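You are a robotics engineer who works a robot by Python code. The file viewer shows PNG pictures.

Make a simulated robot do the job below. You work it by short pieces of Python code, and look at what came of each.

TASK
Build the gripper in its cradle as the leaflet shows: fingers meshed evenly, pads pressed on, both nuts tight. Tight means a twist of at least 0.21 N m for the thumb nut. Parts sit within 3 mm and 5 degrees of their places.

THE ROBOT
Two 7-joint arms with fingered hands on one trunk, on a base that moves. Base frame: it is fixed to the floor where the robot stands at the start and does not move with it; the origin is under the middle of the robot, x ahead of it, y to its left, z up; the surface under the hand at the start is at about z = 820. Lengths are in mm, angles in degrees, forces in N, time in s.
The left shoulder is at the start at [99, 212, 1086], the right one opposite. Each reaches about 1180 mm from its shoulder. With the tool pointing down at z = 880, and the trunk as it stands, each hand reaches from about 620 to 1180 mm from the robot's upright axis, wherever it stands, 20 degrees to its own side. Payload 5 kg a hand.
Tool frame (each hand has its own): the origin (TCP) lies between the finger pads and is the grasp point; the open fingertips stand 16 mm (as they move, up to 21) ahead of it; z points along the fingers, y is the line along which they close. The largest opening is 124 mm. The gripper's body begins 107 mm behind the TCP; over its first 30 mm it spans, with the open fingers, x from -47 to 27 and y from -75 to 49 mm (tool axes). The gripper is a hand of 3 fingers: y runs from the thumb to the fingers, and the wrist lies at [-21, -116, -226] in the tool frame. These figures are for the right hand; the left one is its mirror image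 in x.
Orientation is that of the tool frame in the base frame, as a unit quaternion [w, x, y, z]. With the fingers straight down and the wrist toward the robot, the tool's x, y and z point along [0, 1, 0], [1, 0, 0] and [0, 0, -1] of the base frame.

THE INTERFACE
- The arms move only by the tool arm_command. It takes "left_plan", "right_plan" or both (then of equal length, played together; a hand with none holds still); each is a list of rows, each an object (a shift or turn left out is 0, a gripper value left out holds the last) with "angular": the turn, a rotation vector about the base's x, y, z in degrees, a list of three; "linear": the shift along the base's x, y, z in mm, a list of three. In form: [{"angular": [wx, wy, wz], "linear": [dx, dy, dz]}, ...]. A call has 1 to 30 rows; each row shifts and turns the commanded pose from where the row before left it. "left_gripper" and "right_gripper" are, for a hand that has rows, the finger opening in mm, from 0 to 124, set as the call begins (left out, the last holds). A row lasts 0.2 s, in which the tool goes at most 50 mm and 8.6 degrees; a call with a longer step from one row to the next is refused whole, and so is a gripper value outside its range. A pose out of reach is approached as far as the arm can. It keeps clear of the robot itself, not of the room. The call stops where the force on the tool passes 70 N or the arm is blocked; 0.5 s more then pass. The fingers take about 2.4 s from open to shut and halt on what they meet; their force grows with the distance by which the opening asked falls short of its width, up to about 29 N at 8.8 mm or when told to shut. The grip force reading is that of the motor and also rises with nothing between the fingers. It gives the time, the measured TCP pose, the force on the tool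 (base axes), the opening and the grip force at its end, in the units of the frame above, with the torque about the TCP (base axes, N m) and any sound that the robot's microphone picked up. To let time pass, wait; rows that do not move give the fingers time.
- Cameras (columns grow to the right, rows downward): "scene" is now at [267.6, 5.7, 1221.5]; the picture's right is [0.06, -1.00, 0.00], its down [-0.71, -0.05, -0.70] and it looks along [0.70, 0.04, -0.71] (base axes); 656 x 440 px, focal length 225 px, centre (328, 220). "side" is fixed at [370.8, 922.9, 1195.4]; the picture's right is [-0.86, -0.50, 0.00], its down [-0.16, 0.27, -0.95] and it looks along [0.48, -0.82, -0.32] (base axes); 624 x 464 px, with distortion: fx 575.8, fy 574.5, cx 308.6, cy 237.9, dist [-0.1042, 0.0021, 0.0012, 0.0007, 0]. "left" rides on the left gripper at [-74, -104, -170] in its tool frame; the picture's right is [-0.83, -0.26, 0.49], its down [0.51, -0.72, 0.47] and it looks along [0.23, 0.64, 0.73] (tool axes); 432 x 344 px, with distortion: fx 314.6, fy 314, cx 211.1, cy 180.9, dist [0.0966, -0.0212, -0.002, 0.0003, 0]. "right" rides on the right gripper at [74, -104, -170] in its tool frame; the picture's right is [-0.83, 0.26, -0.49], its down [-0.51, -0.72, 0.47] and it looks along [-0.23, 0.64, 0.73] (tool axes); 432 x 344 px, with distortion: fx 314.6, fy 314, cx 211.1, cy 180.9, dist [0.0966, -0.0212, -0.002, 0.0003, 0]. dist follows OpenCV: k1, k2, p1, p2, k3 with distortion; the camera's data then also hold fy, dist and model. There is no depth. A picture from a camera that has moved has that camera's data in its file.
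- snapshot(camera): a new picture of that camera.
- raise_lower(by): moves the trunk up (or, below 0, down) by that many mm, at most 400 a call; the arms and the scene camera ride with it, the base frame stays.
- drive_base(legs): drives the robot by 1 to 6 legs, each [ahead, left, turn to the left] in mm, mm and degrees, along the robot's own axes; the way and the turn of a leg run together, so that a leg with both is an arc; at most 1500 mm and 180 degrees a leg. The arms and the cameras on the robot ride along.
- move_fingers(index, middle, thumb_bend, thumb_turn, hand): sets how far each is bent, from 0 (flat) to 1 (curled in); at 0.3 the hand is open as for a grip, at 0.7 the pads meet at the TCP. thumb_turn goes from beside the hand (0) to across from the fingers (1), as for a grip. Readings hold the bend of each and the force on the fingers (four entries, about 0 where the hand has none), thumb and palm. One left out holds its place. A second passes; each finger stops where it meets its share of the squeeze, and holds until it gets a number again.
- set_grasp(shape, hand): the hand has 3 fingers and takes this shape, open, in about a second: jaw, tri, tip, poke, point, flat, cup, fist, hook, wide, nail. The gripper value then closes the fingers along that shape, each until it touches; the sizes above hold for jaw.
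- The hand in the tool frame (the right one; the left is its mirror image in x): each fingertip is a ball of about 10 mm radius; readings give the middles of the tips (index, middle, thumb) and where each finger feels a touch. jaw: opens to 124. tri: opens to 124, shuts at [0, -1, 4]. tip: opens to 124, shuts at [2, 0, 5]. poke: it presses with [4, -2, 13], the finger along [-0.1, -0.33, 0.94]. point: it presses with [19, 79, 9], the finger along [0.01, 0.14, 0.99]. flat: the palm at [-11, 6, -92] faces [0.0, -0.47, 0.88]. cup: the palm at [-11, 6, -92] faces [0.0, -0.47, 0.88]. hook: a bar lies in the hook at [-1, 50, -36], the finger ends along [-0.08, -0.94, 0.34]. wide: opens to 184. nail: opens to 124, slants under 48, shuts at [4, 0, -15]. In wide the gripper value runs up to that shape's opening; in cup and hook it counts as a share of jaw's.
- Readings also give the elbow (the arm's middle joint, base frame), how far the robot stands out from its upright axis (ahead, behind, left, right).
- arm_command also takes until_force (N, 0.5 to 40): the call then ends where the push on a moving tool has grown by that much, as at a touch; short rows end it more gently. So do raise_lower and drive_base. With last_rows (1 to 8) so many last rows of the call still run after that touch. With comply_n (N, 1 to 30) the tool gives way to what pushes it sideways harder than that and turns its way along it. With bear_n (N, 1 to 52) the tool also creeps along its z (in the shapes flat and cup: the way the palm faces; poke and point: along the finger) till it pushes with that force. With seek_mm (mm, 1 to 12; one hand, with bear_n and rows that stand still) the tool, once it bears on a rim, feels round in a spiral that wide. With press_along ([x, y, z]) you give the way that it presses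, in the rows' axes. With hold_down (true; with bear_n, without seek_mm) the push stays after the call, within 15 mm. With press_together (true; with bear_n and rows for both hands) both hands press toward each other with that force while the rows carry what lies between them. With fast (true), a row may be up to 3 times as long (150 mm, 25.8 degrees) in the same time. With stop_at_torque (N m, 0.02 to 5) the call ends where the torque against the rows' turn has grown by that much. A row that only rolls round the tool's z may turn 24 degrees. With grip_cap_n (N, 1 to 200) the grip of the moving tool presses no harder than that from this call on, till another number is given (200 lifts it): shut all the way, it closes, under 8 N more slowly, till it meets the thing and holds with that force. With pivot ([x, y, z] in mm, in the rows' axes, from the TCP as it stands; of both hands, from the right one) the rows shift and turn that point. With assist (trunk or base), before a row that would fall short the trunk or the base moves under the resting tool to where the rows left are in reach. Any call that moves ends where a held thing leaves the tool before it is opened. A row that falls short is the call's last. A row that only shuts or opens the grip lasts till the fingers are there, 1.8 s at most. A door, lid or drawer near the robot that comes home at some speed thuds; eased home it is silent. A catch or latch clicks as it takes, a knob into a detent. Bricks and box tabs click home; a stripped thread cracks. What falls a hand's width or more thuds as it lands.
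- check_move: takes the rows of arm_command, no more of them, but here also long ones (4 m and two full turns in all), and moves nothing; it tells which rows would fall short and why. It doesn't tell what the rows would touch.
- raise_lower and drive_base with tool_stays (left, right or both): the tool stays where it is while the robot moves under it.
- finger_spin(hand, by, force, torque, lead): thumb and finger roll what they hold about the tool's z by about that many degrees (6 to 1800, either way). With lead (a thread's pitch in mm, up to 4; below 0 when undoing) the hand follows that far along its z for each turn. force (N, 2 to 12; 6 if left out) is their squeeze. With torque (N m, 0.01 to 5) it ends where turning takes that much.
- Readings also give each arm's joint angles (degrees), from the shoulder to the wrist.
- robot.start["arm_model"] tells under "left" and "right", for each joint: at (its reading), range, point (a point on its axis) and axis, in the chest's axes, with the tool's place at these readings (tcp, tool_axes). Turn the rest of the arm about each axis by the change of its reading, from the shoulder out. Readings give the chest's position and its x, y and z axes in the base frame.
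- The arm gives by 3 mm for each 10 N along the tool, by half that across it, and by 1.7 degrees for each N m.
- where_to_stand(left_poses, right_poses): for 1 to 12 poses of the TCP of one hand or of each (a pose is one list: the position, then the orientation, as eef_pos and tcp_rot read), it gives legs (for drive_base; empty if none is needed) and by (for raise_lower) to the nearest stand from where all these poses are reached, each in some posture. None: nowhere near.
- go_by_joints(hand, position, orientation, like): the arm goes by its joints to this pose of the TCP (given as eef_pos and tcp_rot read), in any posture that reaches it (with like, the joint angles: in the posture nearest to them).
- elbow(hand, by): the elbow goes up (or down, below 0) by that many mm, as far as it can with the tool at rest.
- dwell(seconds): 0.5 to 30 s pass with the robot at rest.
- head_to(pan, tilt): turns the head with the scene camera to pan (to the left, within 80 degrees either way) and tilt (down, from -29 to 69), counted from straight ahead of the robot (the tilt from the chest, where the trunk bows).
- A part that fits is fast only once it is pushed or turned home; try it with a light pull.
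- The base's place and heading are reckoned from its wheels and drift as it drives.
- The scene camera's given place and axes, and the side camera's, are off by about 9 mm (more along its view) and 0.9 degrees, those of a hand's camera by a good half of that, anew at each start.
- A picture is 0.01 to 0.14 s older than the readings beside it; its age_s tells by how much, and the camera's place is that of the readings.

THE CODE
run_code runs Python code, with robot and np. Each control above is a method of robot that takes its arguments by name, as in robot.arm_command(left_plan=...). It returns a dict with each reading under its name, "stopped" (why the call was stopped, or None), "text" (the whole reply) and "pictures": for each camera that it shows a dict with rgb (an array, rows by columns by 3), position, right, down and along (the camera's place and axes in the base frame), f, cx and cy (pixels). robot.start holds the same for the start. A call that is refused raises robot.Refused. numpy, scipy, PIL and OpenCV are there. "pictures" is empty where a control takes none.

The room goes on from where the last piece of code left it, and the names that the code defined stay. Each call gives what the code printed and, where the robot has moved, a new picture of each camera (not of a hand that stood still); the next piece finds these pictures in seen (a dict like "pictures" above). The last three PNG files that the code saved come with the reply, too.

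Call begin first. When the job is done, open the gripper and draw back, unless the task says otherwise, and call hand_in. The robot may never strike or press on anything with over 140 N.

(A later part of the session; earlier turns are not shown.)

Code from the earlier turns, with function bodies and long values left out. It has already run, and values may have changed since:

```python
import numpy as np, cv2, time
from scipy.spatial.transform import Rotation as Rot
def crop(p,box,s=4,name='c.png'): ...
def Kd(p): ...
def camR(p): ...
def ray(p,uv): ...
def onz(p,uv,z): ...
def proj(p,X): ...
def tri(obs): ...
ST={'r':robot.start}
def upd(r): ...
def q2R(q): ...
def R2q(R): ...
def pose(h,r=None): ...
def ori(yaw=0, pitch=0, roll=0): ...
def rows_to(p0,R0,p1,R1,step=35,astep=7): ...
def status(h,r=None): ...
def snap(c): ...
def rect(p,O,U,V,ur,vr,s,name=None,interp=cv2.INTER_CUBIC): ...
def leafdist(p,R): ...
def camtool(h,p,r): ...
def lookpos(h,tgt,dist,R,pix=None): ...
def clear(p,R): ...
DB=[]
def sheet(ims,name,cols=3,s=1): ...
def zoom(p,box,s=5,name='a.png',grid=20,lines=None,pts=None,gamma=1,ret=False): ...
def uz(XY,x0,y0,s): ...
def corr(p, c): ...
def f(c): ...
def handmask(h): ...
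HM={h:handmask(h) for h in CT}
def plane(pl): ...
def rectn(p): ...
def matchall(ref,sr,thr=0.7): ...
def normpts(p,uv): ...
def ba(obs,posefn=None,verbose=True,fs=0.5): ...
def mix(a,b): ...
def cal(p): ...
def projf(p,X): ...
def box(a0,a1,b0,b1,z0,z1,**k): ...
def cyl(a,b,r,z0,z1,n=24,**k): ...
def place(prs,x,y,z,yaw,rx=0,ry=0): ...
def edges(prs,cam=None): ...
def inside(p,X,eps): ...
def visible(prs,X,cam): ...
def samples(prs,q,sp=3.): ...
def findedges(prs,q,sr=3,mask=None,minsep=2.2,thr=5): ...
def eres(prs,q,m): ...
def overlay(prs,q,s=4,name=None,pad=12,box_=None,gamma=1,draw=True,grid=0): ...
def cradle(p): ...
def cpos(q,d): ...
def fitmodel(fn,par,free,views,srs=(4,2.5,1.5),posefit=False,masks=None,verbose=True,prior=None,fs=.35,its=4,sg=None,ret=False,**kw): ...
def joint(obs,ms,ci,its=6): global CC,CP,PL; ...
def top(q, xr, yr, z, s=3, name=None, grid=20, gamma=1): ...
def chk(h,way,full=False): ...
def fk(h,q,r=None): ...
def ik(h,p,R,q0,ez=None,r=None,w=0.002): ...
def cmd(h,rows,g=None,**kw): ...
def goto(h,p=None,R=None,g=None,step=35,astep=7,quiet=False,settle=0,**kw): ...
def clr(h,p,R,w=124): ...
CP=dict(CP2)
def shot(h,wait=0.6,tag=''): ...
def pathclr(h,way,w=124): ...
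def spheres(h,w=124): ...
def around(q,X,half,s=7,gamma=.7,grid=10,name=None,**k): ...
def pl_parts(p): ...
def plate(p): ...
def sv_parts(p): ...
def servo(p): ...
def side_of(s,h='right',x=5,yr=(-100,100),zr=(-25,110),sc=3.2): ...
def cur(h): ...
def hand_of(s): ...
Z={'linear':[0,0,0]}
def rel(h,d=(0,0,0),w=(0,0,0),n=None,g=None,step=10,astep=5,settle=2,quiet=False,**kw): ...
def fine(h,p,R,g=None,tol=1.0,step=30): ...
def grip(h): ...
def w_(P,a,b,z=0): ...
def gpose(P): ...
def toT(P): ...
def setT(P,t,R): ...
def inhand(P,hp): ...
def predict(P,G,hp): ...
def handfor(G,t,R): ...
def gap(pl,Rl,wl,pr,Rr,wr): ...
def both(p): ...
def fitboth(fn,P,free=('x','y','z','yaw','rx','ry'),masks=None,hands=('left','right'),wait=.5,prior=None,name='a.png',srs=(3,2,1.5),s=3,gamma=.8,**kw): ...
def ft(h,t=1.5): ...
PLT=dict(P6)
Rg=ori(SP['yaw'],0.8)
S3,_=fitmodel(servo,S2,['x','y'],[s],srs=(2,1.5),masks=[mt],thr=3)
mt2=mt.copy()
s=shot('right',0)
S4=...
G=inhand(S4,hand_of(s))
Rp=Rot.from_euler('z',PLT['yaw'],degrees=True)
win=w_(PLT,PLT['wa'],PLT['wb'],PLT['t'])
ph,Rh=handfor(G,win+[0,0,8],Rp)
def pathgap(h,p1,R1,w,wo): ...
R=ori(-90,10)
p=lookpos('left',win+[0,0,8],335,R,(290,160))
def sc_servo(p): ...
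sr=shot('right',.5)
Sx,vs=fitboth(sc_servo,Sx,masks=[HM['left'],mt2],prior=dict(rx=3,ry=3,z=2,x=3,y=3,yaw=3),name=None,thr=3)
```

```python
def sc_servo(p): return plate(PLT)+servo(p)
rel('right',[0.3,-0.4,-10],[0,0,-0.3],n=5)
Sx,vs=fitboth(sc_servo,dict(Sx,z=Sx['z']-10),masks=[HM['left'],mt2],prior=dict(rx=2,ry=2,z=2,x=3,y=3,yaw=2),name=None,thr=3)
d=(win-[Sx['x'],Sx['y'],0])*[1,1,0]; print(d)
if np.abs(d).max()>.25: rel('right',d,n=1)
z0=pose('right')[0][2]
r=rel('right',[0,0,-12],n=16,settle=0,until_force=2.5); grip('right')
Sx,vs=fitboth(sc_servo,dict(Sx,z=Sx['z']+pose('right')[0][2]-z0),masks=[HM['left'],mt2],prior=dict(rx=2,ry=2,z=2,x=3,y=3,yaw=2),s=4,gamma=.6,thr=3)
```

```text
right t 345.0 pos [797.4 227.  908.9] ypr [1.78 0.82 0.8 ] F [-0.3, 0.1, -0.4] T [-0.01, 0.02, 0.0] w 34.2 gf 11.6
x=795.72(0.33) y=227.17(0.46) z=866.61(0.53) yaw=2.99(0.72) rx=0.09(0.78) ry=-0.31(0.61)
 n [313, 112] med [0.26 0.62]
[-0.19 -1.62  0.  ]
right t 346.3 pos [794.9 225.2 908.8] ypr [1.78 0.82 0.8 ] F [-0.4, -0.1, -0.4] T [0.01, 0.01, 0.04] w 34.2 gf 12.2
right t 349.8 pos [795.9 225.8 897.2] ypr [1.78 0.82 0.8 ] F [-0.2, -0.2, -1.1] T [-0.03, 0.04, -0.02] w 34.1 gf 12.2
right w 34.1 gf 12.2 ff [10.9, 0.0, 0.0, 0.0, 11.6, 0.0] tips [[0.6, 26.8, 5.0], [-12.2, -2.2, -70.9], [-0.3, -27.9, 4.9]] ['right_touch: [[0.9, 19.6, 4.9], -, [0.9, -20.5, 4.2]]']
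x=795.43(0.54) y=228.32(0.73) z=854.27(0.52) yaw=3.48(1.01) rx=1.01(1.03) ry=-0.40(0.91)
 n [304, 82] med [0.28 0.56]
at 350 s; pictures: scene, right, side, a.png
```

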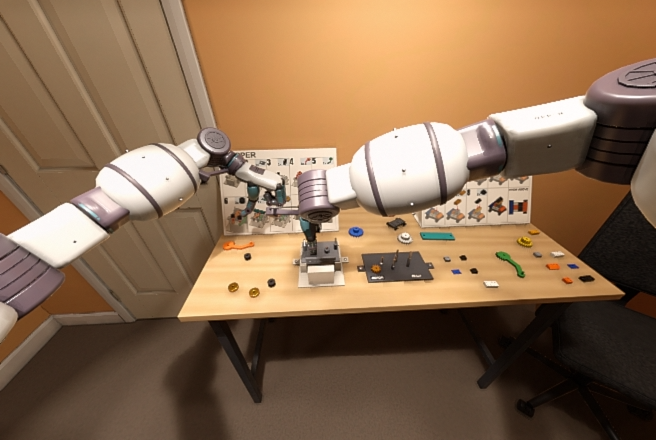

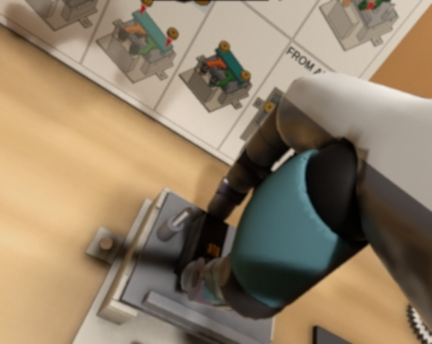

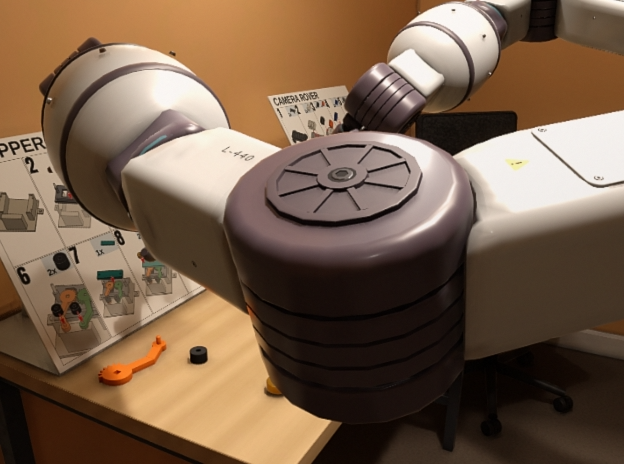

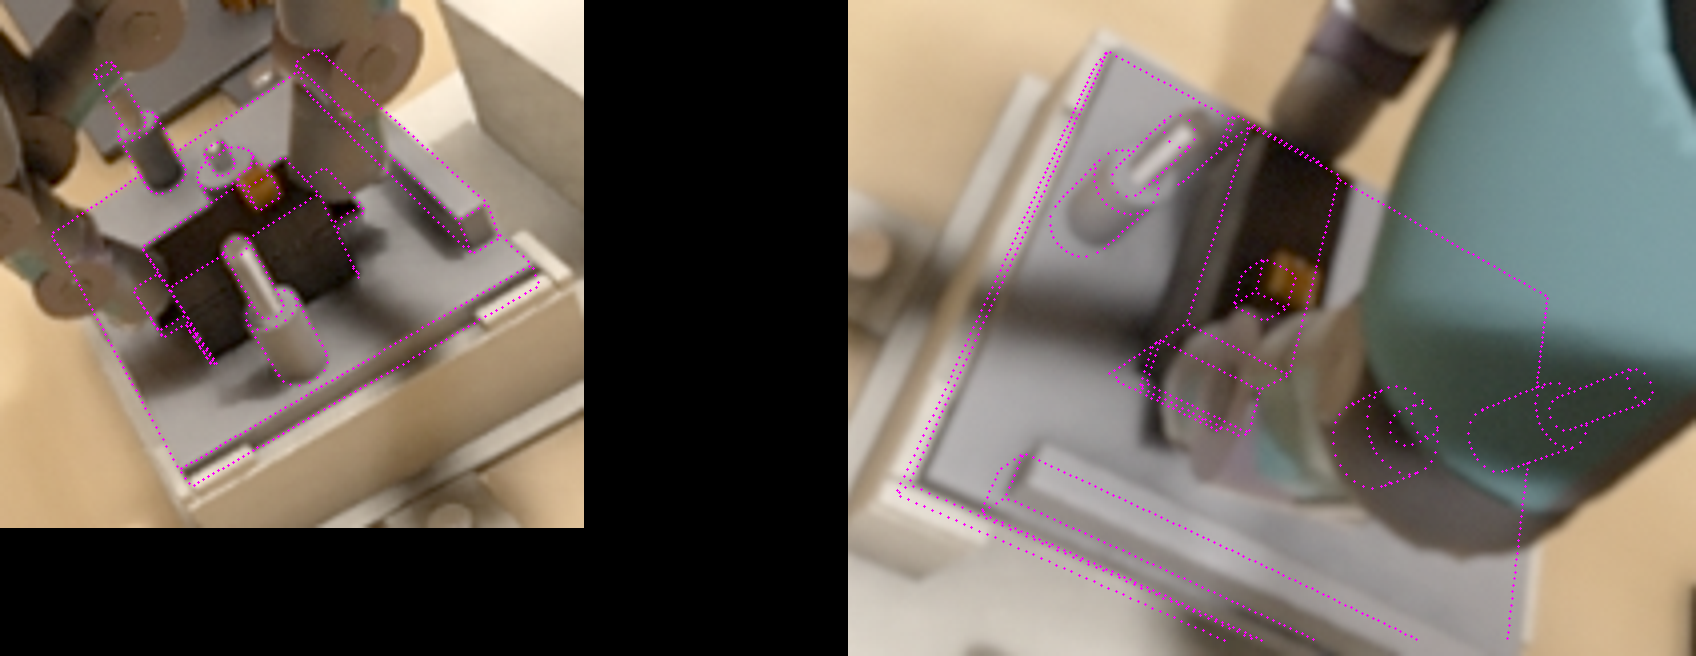

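```python
r=rel('right',[0,0,-24],n=24,settle=0,until_force=4); grip('right'); print(r['text'][-400:])
Sx,vs=fitboth(sc_servo,dict(Sx,x=win[0],y=win[1],yaw=PLT['yaw'],rx=0,ry=0,z=pose('right')[0][2]-42.5),hands=('left',),free=('x','z','ry'),masks=[HM['left']],prior=dict(rx=2,ry=2,z=2,x=3,y=3,yaw=2),s=7,gamma=.6,thr=3)
```

```text
STOPPED: stopped in row 20 (right hand): the force on the tool changed by as much as was asked; the commanded pose now lies on the row's line, as far along as the tool got
right t 354.8 pos [795.5 225.4 880.6] ypr [1.61 0.82 0.8 ] F [0.6, 0.4, 0.9] T [-0.02, 0.0, -0.03] w 34.1 gf 12.2
right w 34.1 gf 12.2 ff [11.4, 0.0, 0.1, 0.1, 11.2, 0.0] tips [[0.6, 26.8, 5.0], [-12.2, -2.2, -70.9], [-0.3, -27.9, 4.9]] ['right_touch: [[1.5, 21.1, 4.6], -, [0.4, -19.5, 4.1]]']
]
robot x, y, heading: [38.3, 168.3, -0.4]
stands out: [909.0, 278.0, 595.0, 450.0]
chest position: [104.9, 167.2, 1192.9]
chest axes: [[0.8557, -0.0032, -0.5174], [0.0038, 1.0, 0.0], [0.5174, -0.002, 0.8557]]
head pan, tilt: [0.0, 35.0]
stopped in row 20 (right hand): the force on the tool changed by as much as was asked; the commanded pose now lies on the row's line, as far along as the tool got
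x=795.70(0.51) z=836.78(0.28) ry=-0.05(0.85)
 n [321] med [0.29]
at 355 s; pictures: scene, right, side
```

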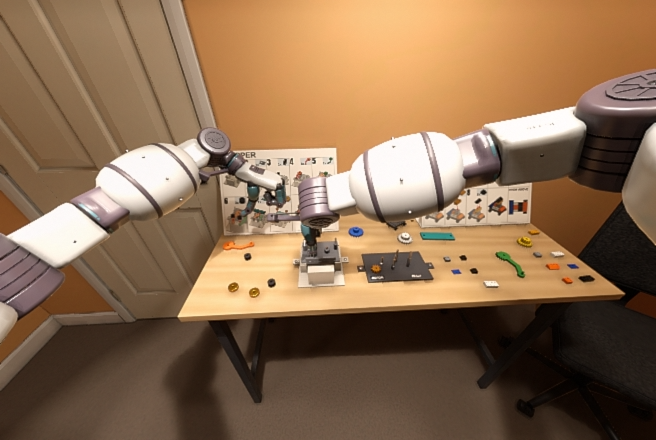

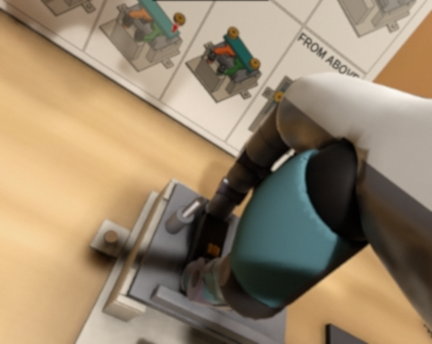

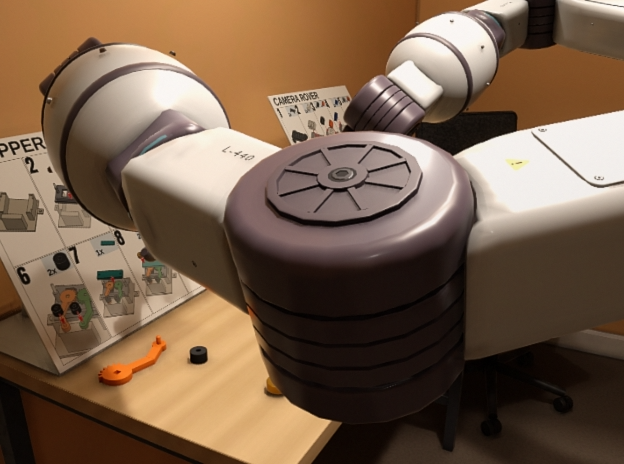

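```python
def extra(r=None):
    r=r or ST['r']; L=r['text'].split('\n'); k=[i for i,l in enumerate(L) if l.startswith('head pan')]
    print([l for l in L if 'sound' in l or 'heard' in l or 'click' in l]+(L[k[0]+1:] if k else []))
r=cmd('right',[Z]*6,bear_n=9); status('right'); grip('right'); extra()
rel('right',[0,0,2.5],n=2,settle=1,g=42); cmd('right',[Z]*3); grip('right'); extra()
rel('right',[0,0,25],n=5,settle=0); rel('right',[0,0,40],n=3,settle=0)
goto('right',[780,-60,970],ori(10,0))
s=shot('left',.5)
Sx,dp=fitmodel(sc_servo,dict(Sx,z=836.7),['x','y','z','yaw'],[s],srs=(2,1.5),posefit=True,thr=3,prior=dict(y=.5)); s['dp']=dp[0]
overlay(sc_servo(Sx),cal(s),6,'a.png',gamma=.7,draw=False);
```

```text
right t 356.7 pos [795.4 225.7 880.2] ypr [1.94 0.66 0.96] F [-0.2, -1.8, 7.5] T [0.03, 0.14, 0.01] w 34.2 gf 11.5
right w 34.2 gf 11.5 ff [12.0, 0.1, 0.0, 0.0, 16.5, 0.0] tips [[0.6, 26.8, 5.0], [-12.2, -2.2, -70.9], [-1.1, -27.7, 4.4]] ['right_touch: [[0.8, 20.5, 4.7], -, [1.5, -23.0, 6.8]]']
[]
right t 357.8 pos [796.9 226.3 880.6] ypr [1.78 0.82 0.8 ] F [1.6, -0.1, 2.9] T [0.02, 0.1, 0.0] w 41.5 gf 0.0
right w 40.2 gf 0.1 ff [0.0, 0.0, 0.0, 0.0, 6.2, 0.1] tips [[1.8, 29.2, 5.1], [-12.2, -2.2, -70.9], [0.5, -30.5, 3.9]] ['right_touch: [-, -, [2.7, -34.8, 11.3]]']
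[]
right t 360.2 pos [796.1 225.7 902.7] ypr [1.78 0.74 0.88] F [-0.3, -0.3, -0.2] T [0.03, 0.03, 0.01] w 41.1 gf 0.1
right t 361.4 pos [795.3 225.2 944.5] ypr [1.94 0.91 0.88] F [0.1, 0.0, -0.1] T [0.05, -0.01, 0.01] w 41.0 gf 0.1
right t 363.7 pos [782.1 -60.7 969.4] ypr [9.82 0.09 0.07] F [-0.2, -0.1, -0.2] T [0.05, 0.0, 0.0] w 41.0 gf 0.1
x=795.74(0.16) y=225.60(0.47) z=836.61(0.46) yaw=2.80(0.72)
 n [360] med [0.19]
at 364 s; pictures: scene, right, side, a.png
```

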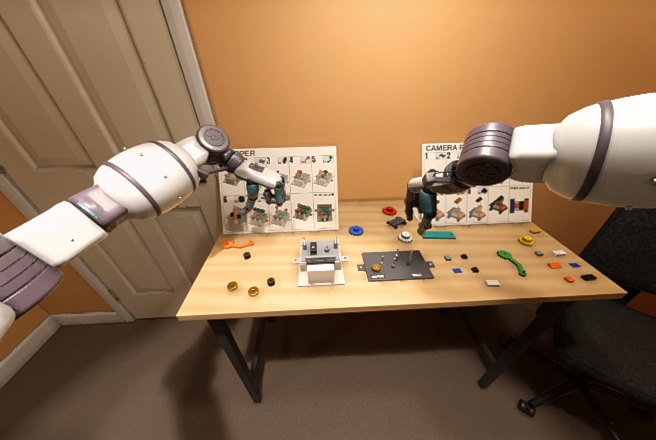

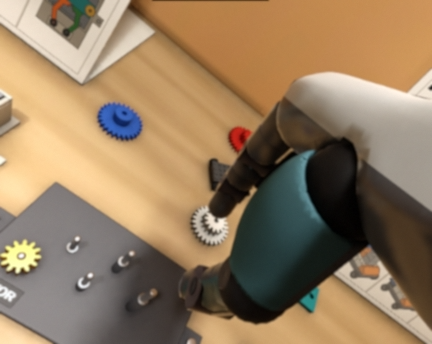

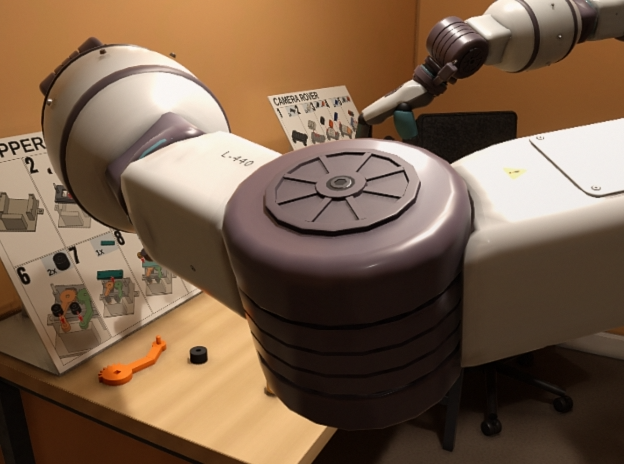

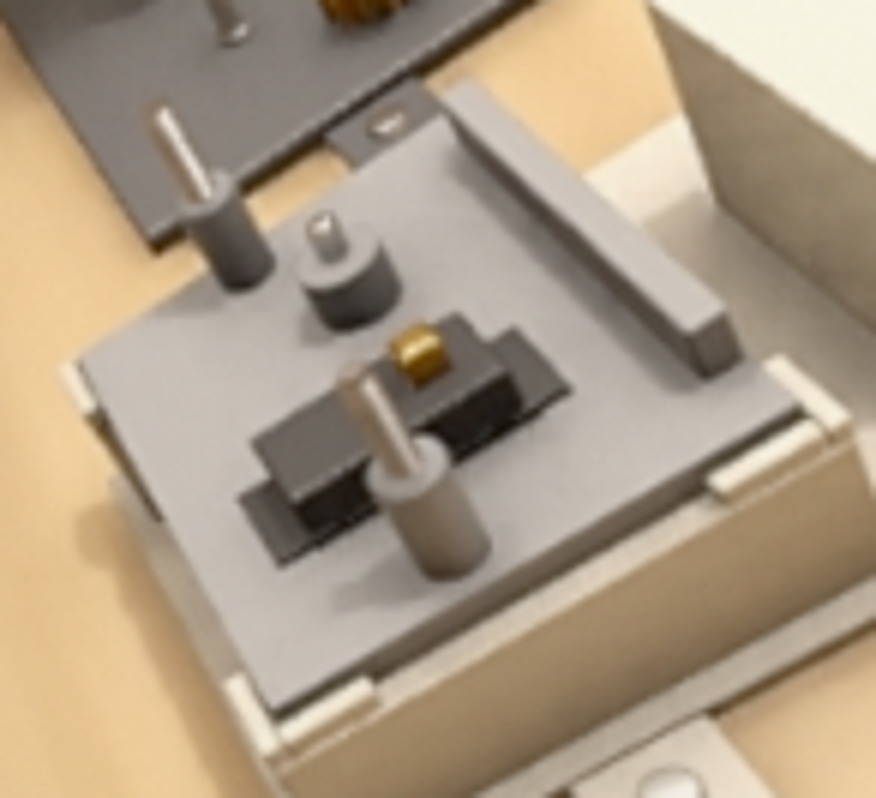

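```python
SRV=dict(Sx,rx=0,ry=0)
goto('left',[840,400,980],ori(-70,0))
n5=len(DB); views=[]
for tg,yaw,pi,ro,d,px in [([865,480,825],-75,-10,0,290,(295,170)),([865,480,825],-45,-20,0,290,(295,150)),([865,480,825],-15,-15,0,290,(295,150)),([865,480,825],-10,5,0,290,(295,150)),([700,390,825],-30,-15,0,300,(300,170)),([700,390,825],-75,0,0,300,(300,170))]:
    R=ori(yaw,pi,ro)
    while True:
        p=lookpos('left',tg,d,R,px); c=clr('left',p,R,'curl')
        if c['leaf']>=30 and c['zmin']>=875: break
        d+=5
    print(d,end=' '); views.append((p,R))
pathclr('left',views,'curl'); chk('left',views)
for p,R in views:
    r=goto('left',p,R,quiet=True,settle=2)
    if r['stopped']:break
    s=shot('left',0.5); print(ST['r']['left_elbow'])
sheet(DB[n5:],'a.png',3)
sheet([top(cal(q),(830,915),(415,545),827,7,grid=10) for q in DB[n5:n5+4]],'b.png',2)
```

```text
left t 365.5 pos [838.6 398.1 980.3] ypr [-69.96   0.27   0.19] F [-0.2, 0.2, 0.7] T [-0.03, 0.01, 0.03] w 93.9 gf 0.2
325 295 290 290 300 300 [921.4 562.4 933.4] {'leaf': 31, 'leaf2': 546, 'wall': 140, 'zmin': 944}
[888.  576.9 909.4] {'leaf': 29, 'leaf2': 668, 'wall': 140, 'zmin': 914}
[831.4 576.5 899.9] {'leaf': 30, 'leaf2': 683, 'wall': 169, 'zmin': 907}
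[801.3 577.1 875.8] {'leaf': 77, 'leaf2': 713, 'wall': 222, 'zmin': 875}
[701.1 481.1 915.9] {'leaf': 108, 'leaf2': 648, 'wall': 273, 'zmin': 875}
[759.5 474.9 901.3] {'leaf': 162, 'leaf2': 629, 'wall': 315, 'zmin': 910}
left every row is in reach
[488.4, 686.7, 1126.1]
[454.1, 727.5, 1132.6]
[380.2, 783.1, 1129.3]
[283.6, 831.0, 1123.4]
[327.7, 812.5, 1137.1]
[352.3, 794.0, 1108.7]
at 378 s; pictures: scene, left, side, a.png, b.png
```

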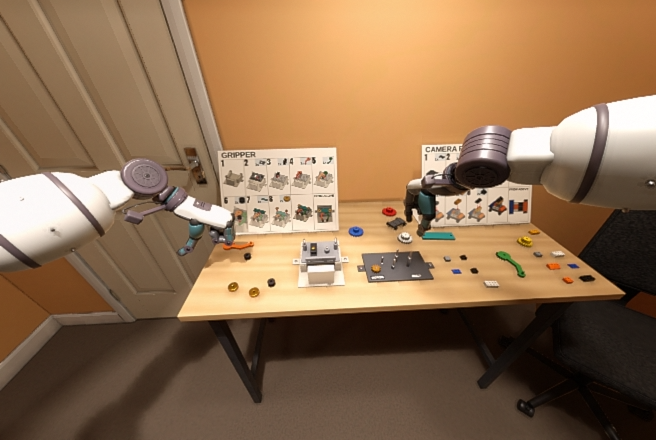

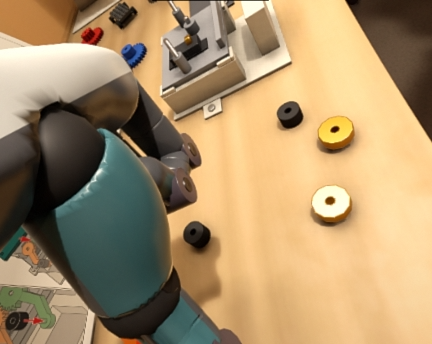

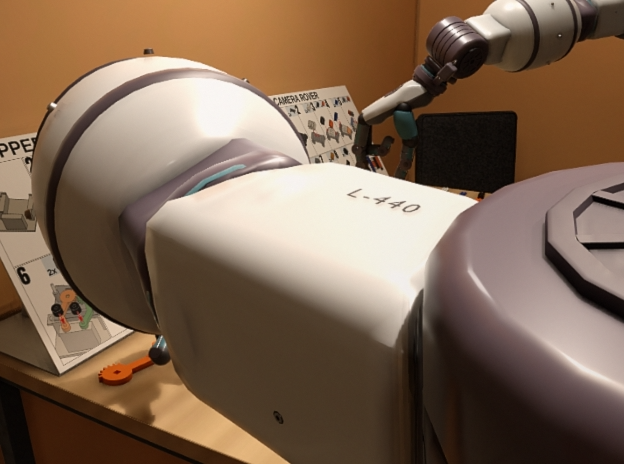

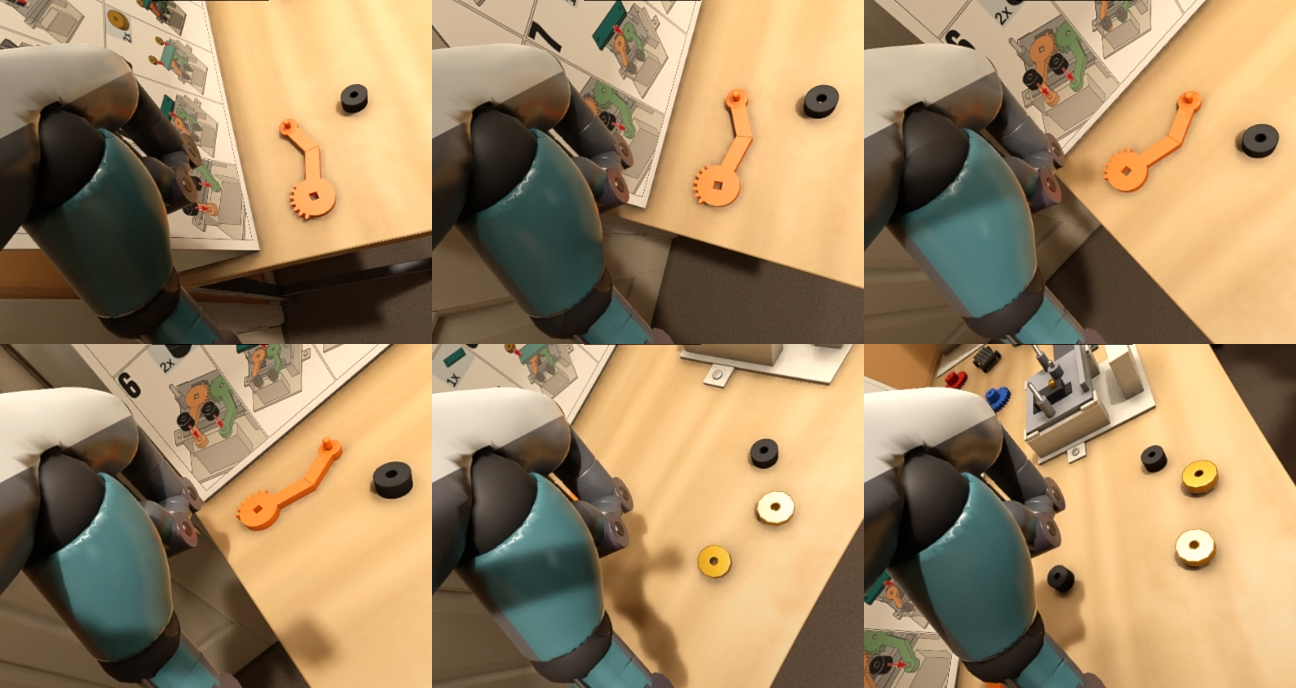

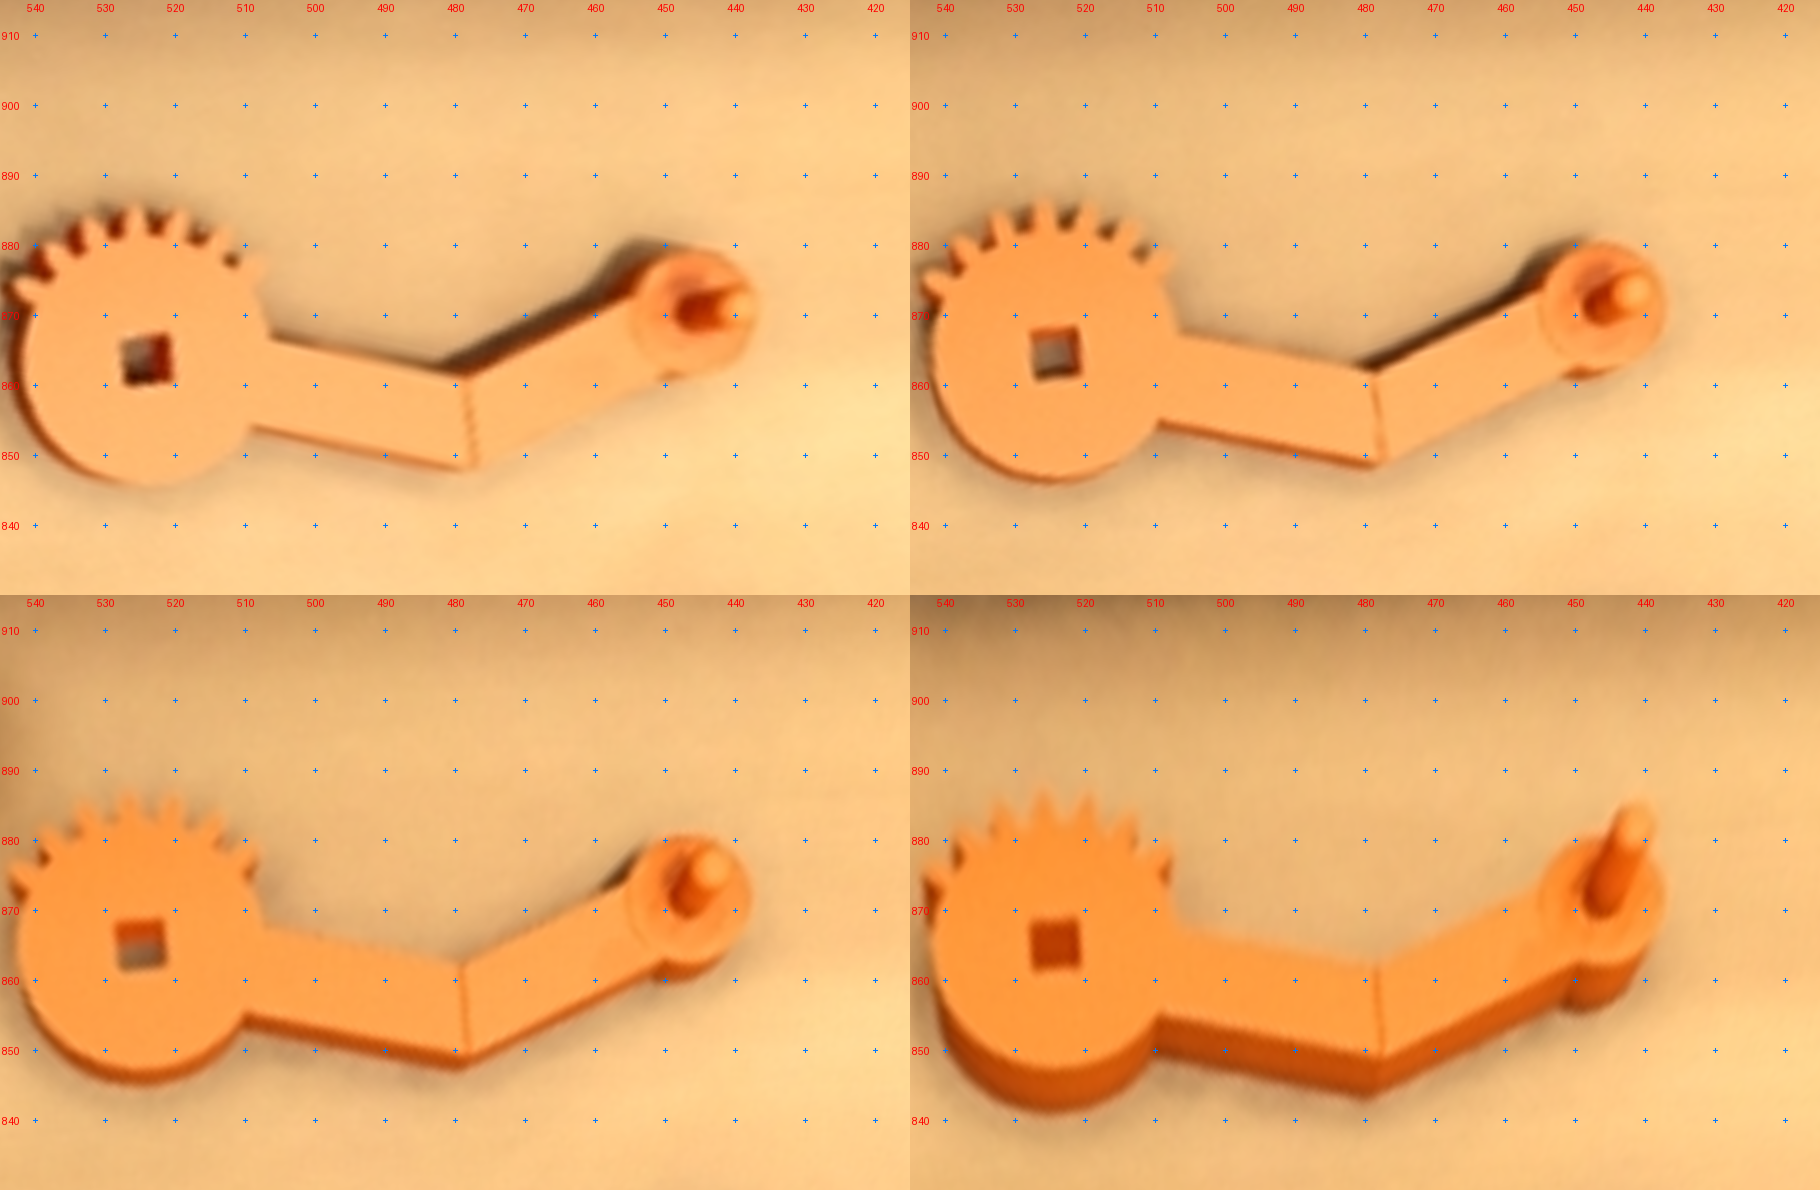

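```python
def fg_parts(p):
    m=p['m']  # +1 orange, -1 green
    t=p['t']; e=np.array([p['ea'],p['eb']]); tip=np.array([-p['L'],0.]); w=p['w']; r=p['r']
    d1=e/np.linalg.norm(e); n1=np.array([d1[1],-d1[0]]); d2=(tip-e)/np.linalg.norm(tip-e); n2=np.array([d2[1],-d2[0]])
    nm=(n1+n2)/(1+n1@n2); s1=np.sqrt(r*r-w*w); s2=np.sqrt(p['tr']**2-w*w)
    ang=lambda v:np.degrees(np.arctan2(v[1],v[0])); pol=lambda a,r:np.array([r*np.cos(np.radians(a)),r*np.sin(np.radians(a))])
    Q=[]; a_in=ang(d1*s1-n1*w)%360; a_out=ang(d1*s1+n1*w)
    ts=270+p['ph']+18*(np.arange(p['nt'])-(p['nt']-1)/2)
    Q+=[pol(a_in,r)]
    for a in ts: Q+=[pol(a-5.2,r),pol(a-1.9,p['rt']),pol(a+1.9,p['rt']),pol(a+5.2,r)]
    Q+=[pol(a,r) for a in np.linspace(ts[-1]+5.2-360,a_out,16)[1:]]
    Q+=[e+nm*w]; b0=ang(-d2*s2+n2*w); b1=ang(-d2*s2-n2*w)%360
    Q+=[tip+pol(a,p['tr']) for a in np.linspace(b0,b1,14)]+[e-nm*w]
    Q=np.array(Q)*[1,m]
    L=[dict(P=Q,z0=0,z1=t,poly=True,use='tb'),cyl(-p['L'],0,p['pr'],t,p['pz'],n=10,use='tv')]
    L.append(box(-p['hs'],p['hs'],-p['hs'],p['hs'],0,t,hole=True,use='t') if m>0 else cyl(0,0,p['hs'],0,t,n=10,hole=True,use='t'))
    return L
def finger(p): return place(fg_parts(p),p['x'],p['y'],p['z'],p['yaw'],p.get('rx',0),p.get('ry',0))
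OP=dict(m=1,x=864.3,y=524.2,z=820.5,yaw=95.1,t=7,ea=-44.8,eb=13,L=78,w=6.4,r=17.6,tr=9,rt=22,ph=0,nt=7,pr=2.9,pz=19,hs=3.7)
V5=DB[n5:n5+4]
OP,dp=fitmodel(finger,OP,[k for k in OP if k not in('m','nt')],V5,srs=(3,2,1.5),posefit=True,thr=3); print(dp)
for v,d in zip(V5,dp): v['dp']=d
sheet([overlay(finger(OP),cal(q),6) for q in V5],'a.png',2)
def ring_parts(p): return [cyl(0,0,p['r'],0,p['h']),cyl(0,0,p['hr'],0,p['h'],n=10,hole=True,use='t')]
def ring(p): return place(ring_parts(p),p['x'],p['y'],p['z'],p.get('yaw',0),p.get('rx',0),p.get('ry',0))
RG={}
a,b=DB[n5+4],DB[n5+5]
for nm,obs_,r_,h_,vv in(('pad1',[(V5[1],(389,98)),(V5[3],(393,129))],10,13,V5),('pad2',[(a,(332,106)),(b,(290,110))],10,13,[a,b]),('nut1',[(a,(282,217)),(b,(330,201))],14,9,[a,b]),('nut2',[(a,(343,162)),(b,(335,129))],14,9,[a,b])):
    X,e=tri([(cal(q),np.array(u,float)) for q,u in obs_]); print(nm,X)
    RG[nm],_=fitmodel(ring,dict(x=X[0],y=X[1],z=X[2]-h_,r=r_,h=h_,hr=3),['x','y','z','r','h','hr'],vv,srs=(4,3,2,1.5))
sheet([overlay(ring(RG[k]),cal(q),8,gamma=.7) for k,q in(('pad1',V5[3]),('pad1',V5[1]),('pad2',b),('nut1',a),('nut1',b),('nut2',b))],'b.png',3)
```

```text
x=864.15(0.52) y=524.52(0.36) z=820.84(1.10) yaw=94.79(0.11) t=7.29(0.20) ea=-44.93(0.34) eb=13.17(0.14) L=77.99(0.36) w=6.12(0.07) r=17.71(0.10) tr=9.21(0.13) rt=21.35(0.19) ph=-0.49(0.47) pr=2.91(0.12) pz=17.59(0.36) hs=3.52(0.15)
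 n [96, 91, 124, 150] med [0.18 0.13 0.13 0.12]
[[-0.02 -0.03  0.01 -0.21  0.12  0.2 ]
 [-0.01  0.02  0.02  0.09  0.15 -0.16]
 [-0.    0.04  0.    0.32  0.01 -0.02]
 [ 0.   -0.02 -0.03 -0.19 -0.08 -0.02]]
pad1 [808.16 440.5  833.49]
x=808.16(0.07) y=441.45(0.09) z=820.70(0.30) r=10.85(0.05) h=13.87(0.29) hr=3.32(0.09)
 n [46, 46, 45, 48] med [0.1  0.1  0.09 0.06]
pad2 [700.43 340.69 833.08]
x=701.72(0.18) y=340.26(0.58) z=819.15(0.79) r=10.85(0.14) h=13.94(0.50) hr=3.20(0.24)
 n [46, 49] med [0.57 0.1 ]
nut1 [686.76 444.39 830.79]
x=686.93(0.16) y=444.42(0.18) z=821.93(0.81) r=13.23(0.12) h=9.76(0.82) hr=3.49(0.18)
 n [35, 41] med [0.24 0.28]
nut2 [668.28 380.43 831.93]
x=668.23(0.14) y=380.81(0.56) z=823.17(0.89) r=13.74(0.15) h=9.44(0.57) hr=3.42(0.21)
 n [35, 46] med [0.55 0.19]
at 378 s; pictures: a.png, b.png
```

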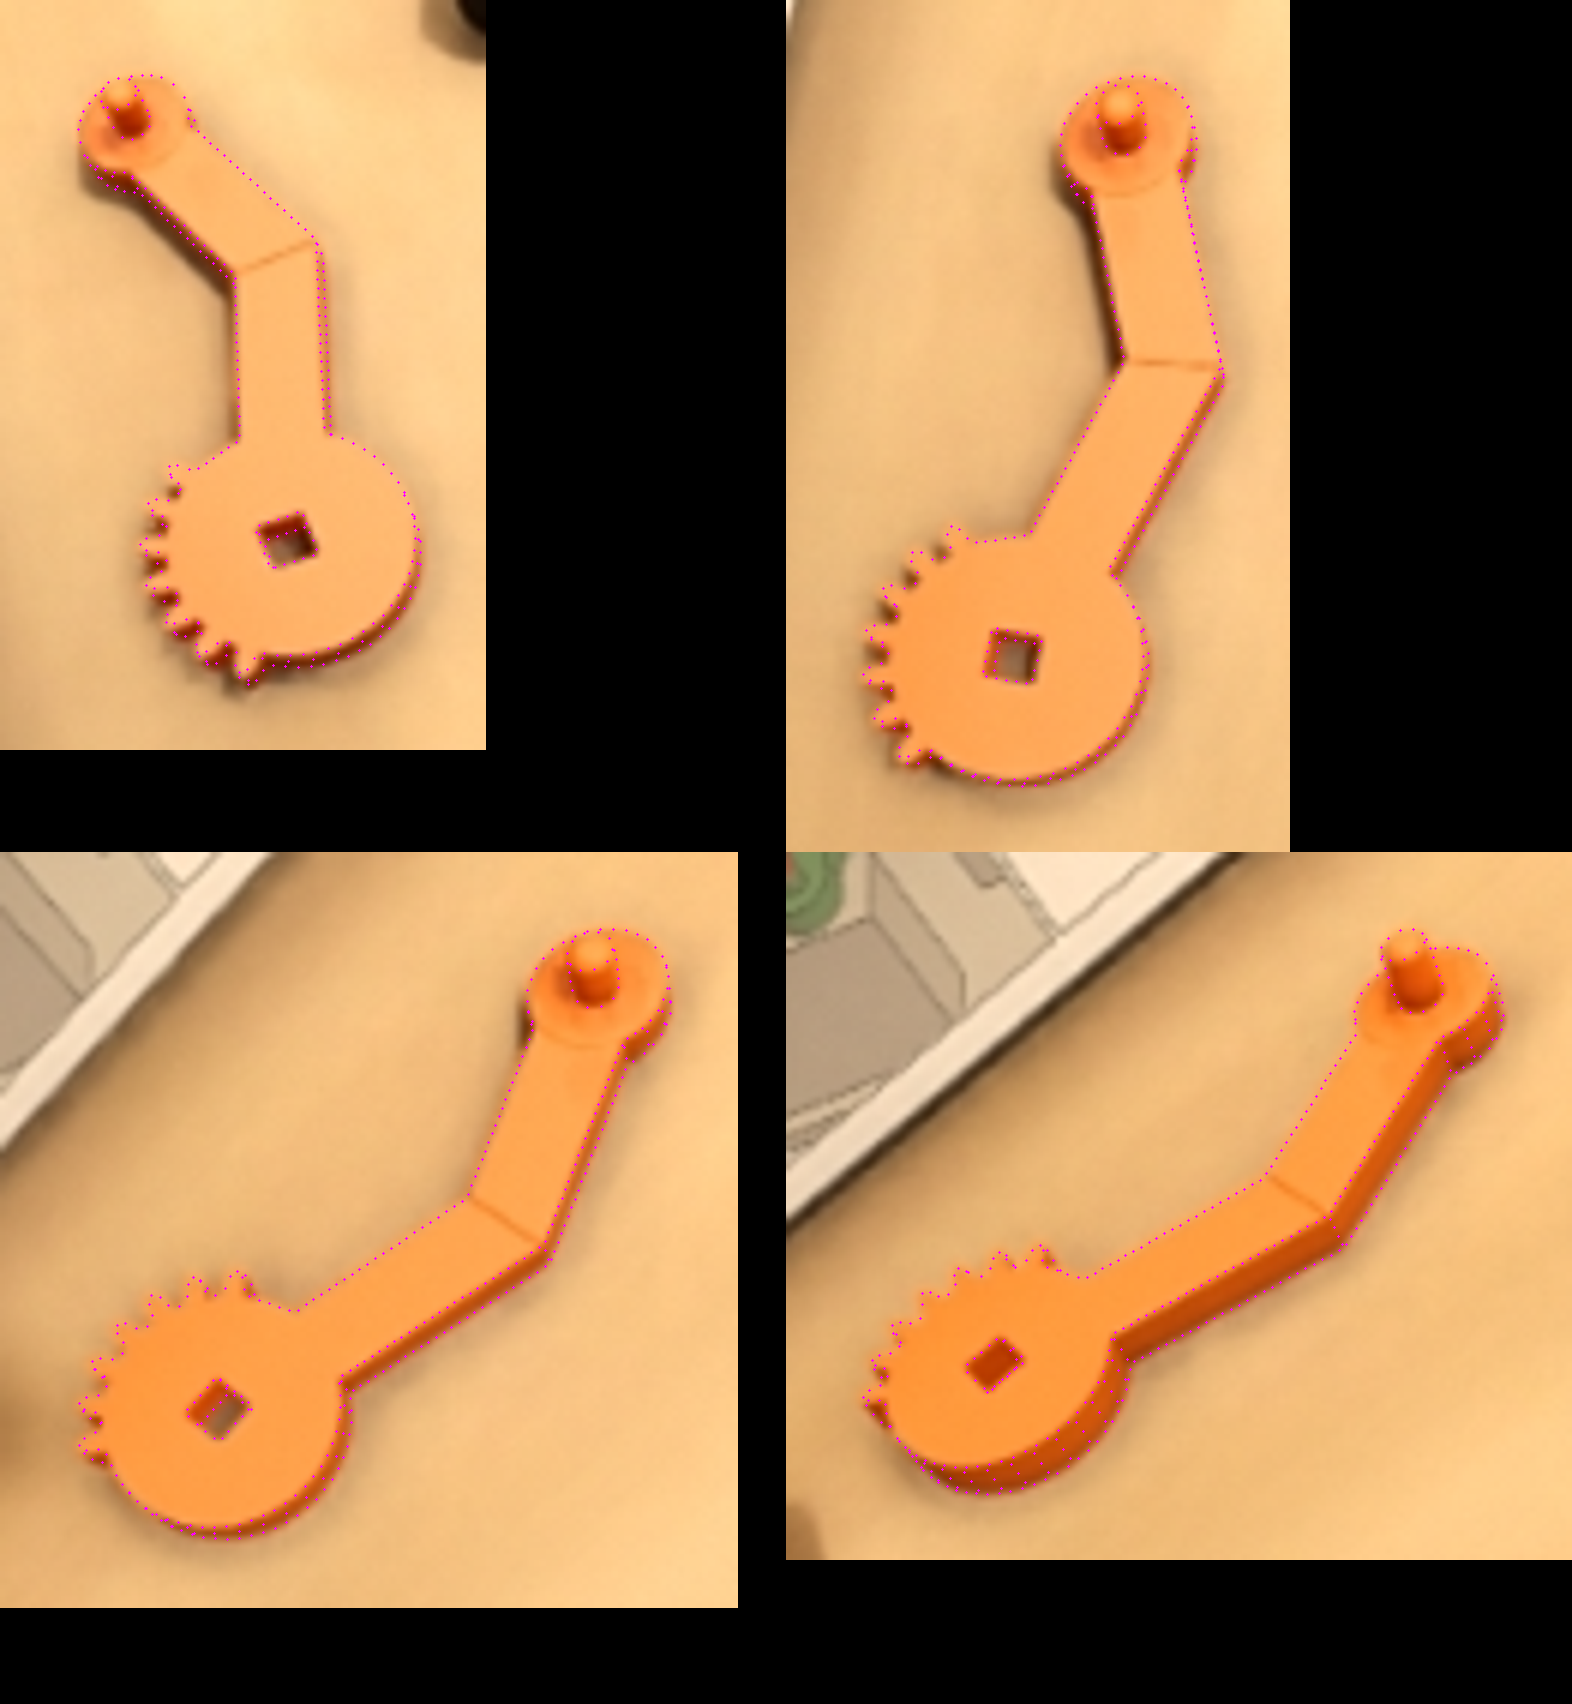

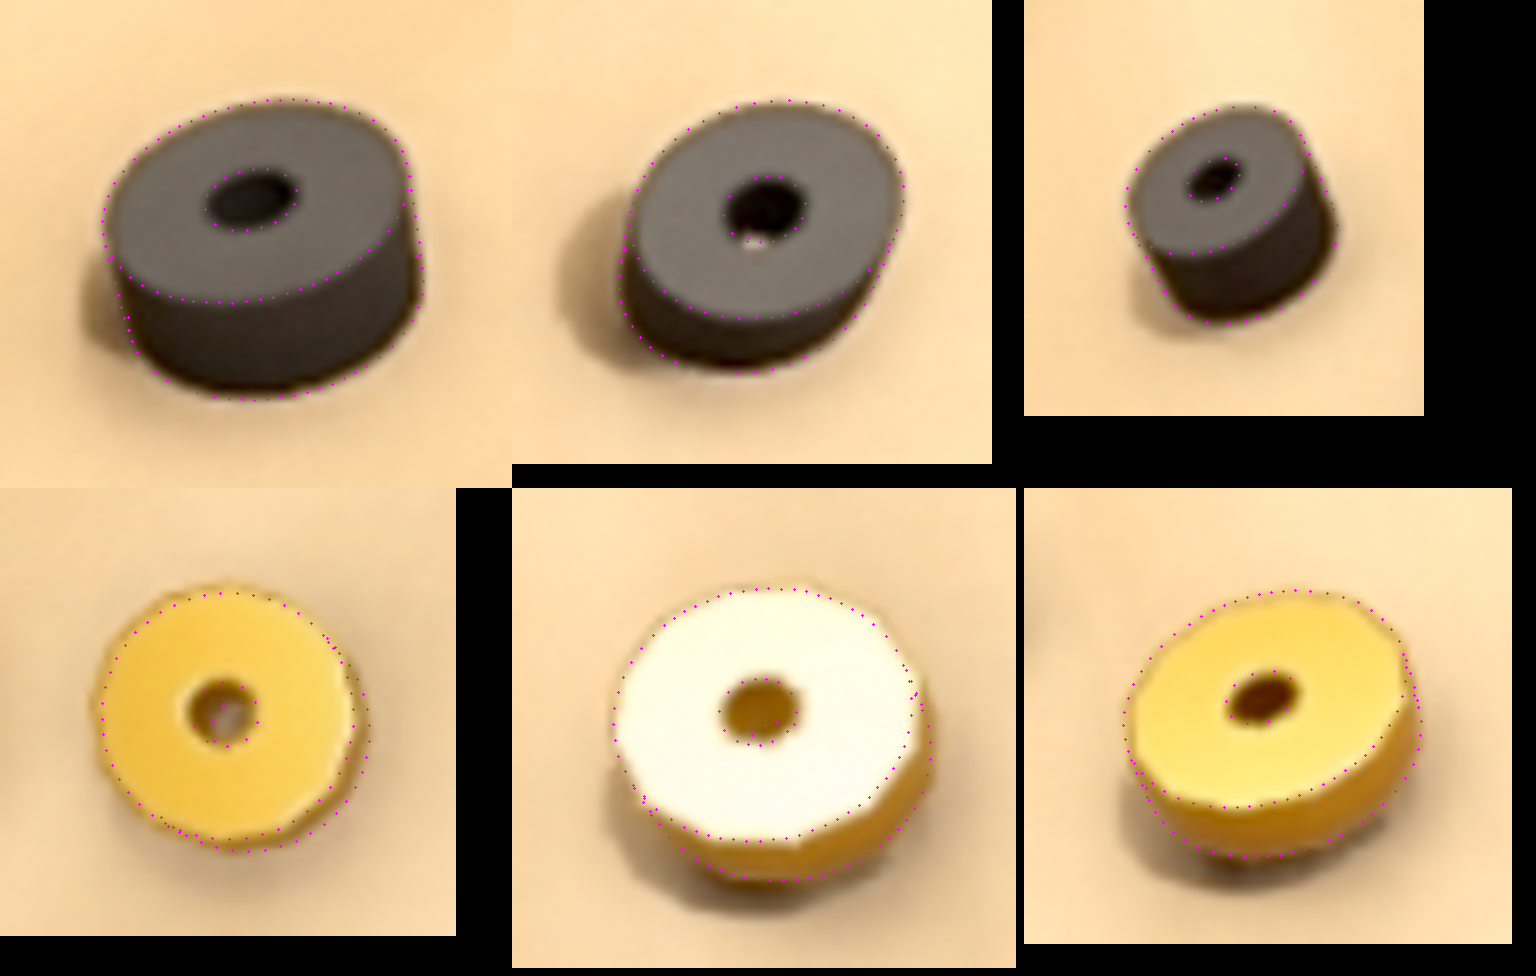

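```python
goto('left',[780,490,930],ori(-30,0))
upd(robot.set_grasp(shape='nail',hand='left'))
cmd('left',[Z]*6,23); r=upd(robot.dwell(seconds=1.5)); grip('left')
def tipmid(h):
    t=np.array(ST['r'][h+'_fingertips']); return (t[0]+t[2])/2
def fpose(P,h='left',d=30.):
    e=np.array([P['ea'],P['eb']*P['m']]); u=e/np.linalg.norm(e); c=w_(dict(P,rx=0,ry=0),*(u*d)); yaw=P['yaw']+np.degrees(np.arctan2(u[1],u[0]))+90*P['m']
    yaw=(yaw+180)%360-180
    return c,yaw
c,yw=fpose(OP); print(c,yw)
Rg=ori(yw); pg=c-Rg.apply(tipmid('left')*[1,1,0]); pg[2]=815; print(pg)
chk('left',[(pg+[0,0,40],Rg),(pg,Rg),(pg+[0,0,100],Rg),([760,232,915],ori(yw-92)),([760,232,868],ori(yw-92))])
fine('left',pg+[0,0,30],Rg)
s=shot('left',.5)
overlay(finger(OP),cal(s),5,'a.png',pad=40,grid=20);
```

```text
left t 380.4 pos [781.4 490.4 930.4] ypr [-30.     0.1   -0.06] F [0.1, 0.6, 0.4] T [-0.08, 0.03, -0.05] w 93.9 gf 0.2
left w 23.7 gf 0.2 ff [0.0, 0.1, 0.1, 0.0, 0.0, 0.1] tips [[-5.4, 21.0, -15.4], [12.7, -4.1, -56.9], [-3.3, -23.0, -15.9]] []
[858.14 495.13 820.84] -11.550336762162715
[860.   499.19 815.  ]
left every row is in reach
left t 389.1 pos [860.6 498.9 843.3] ypr [-11.45  -0.     0.  ] F [-0.4, 0.1, 0.4] T [0.01, 0.04, 0.02] w 23.7 gf 0.0
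at 390 s; pictures: scene, left, side, a.png
```

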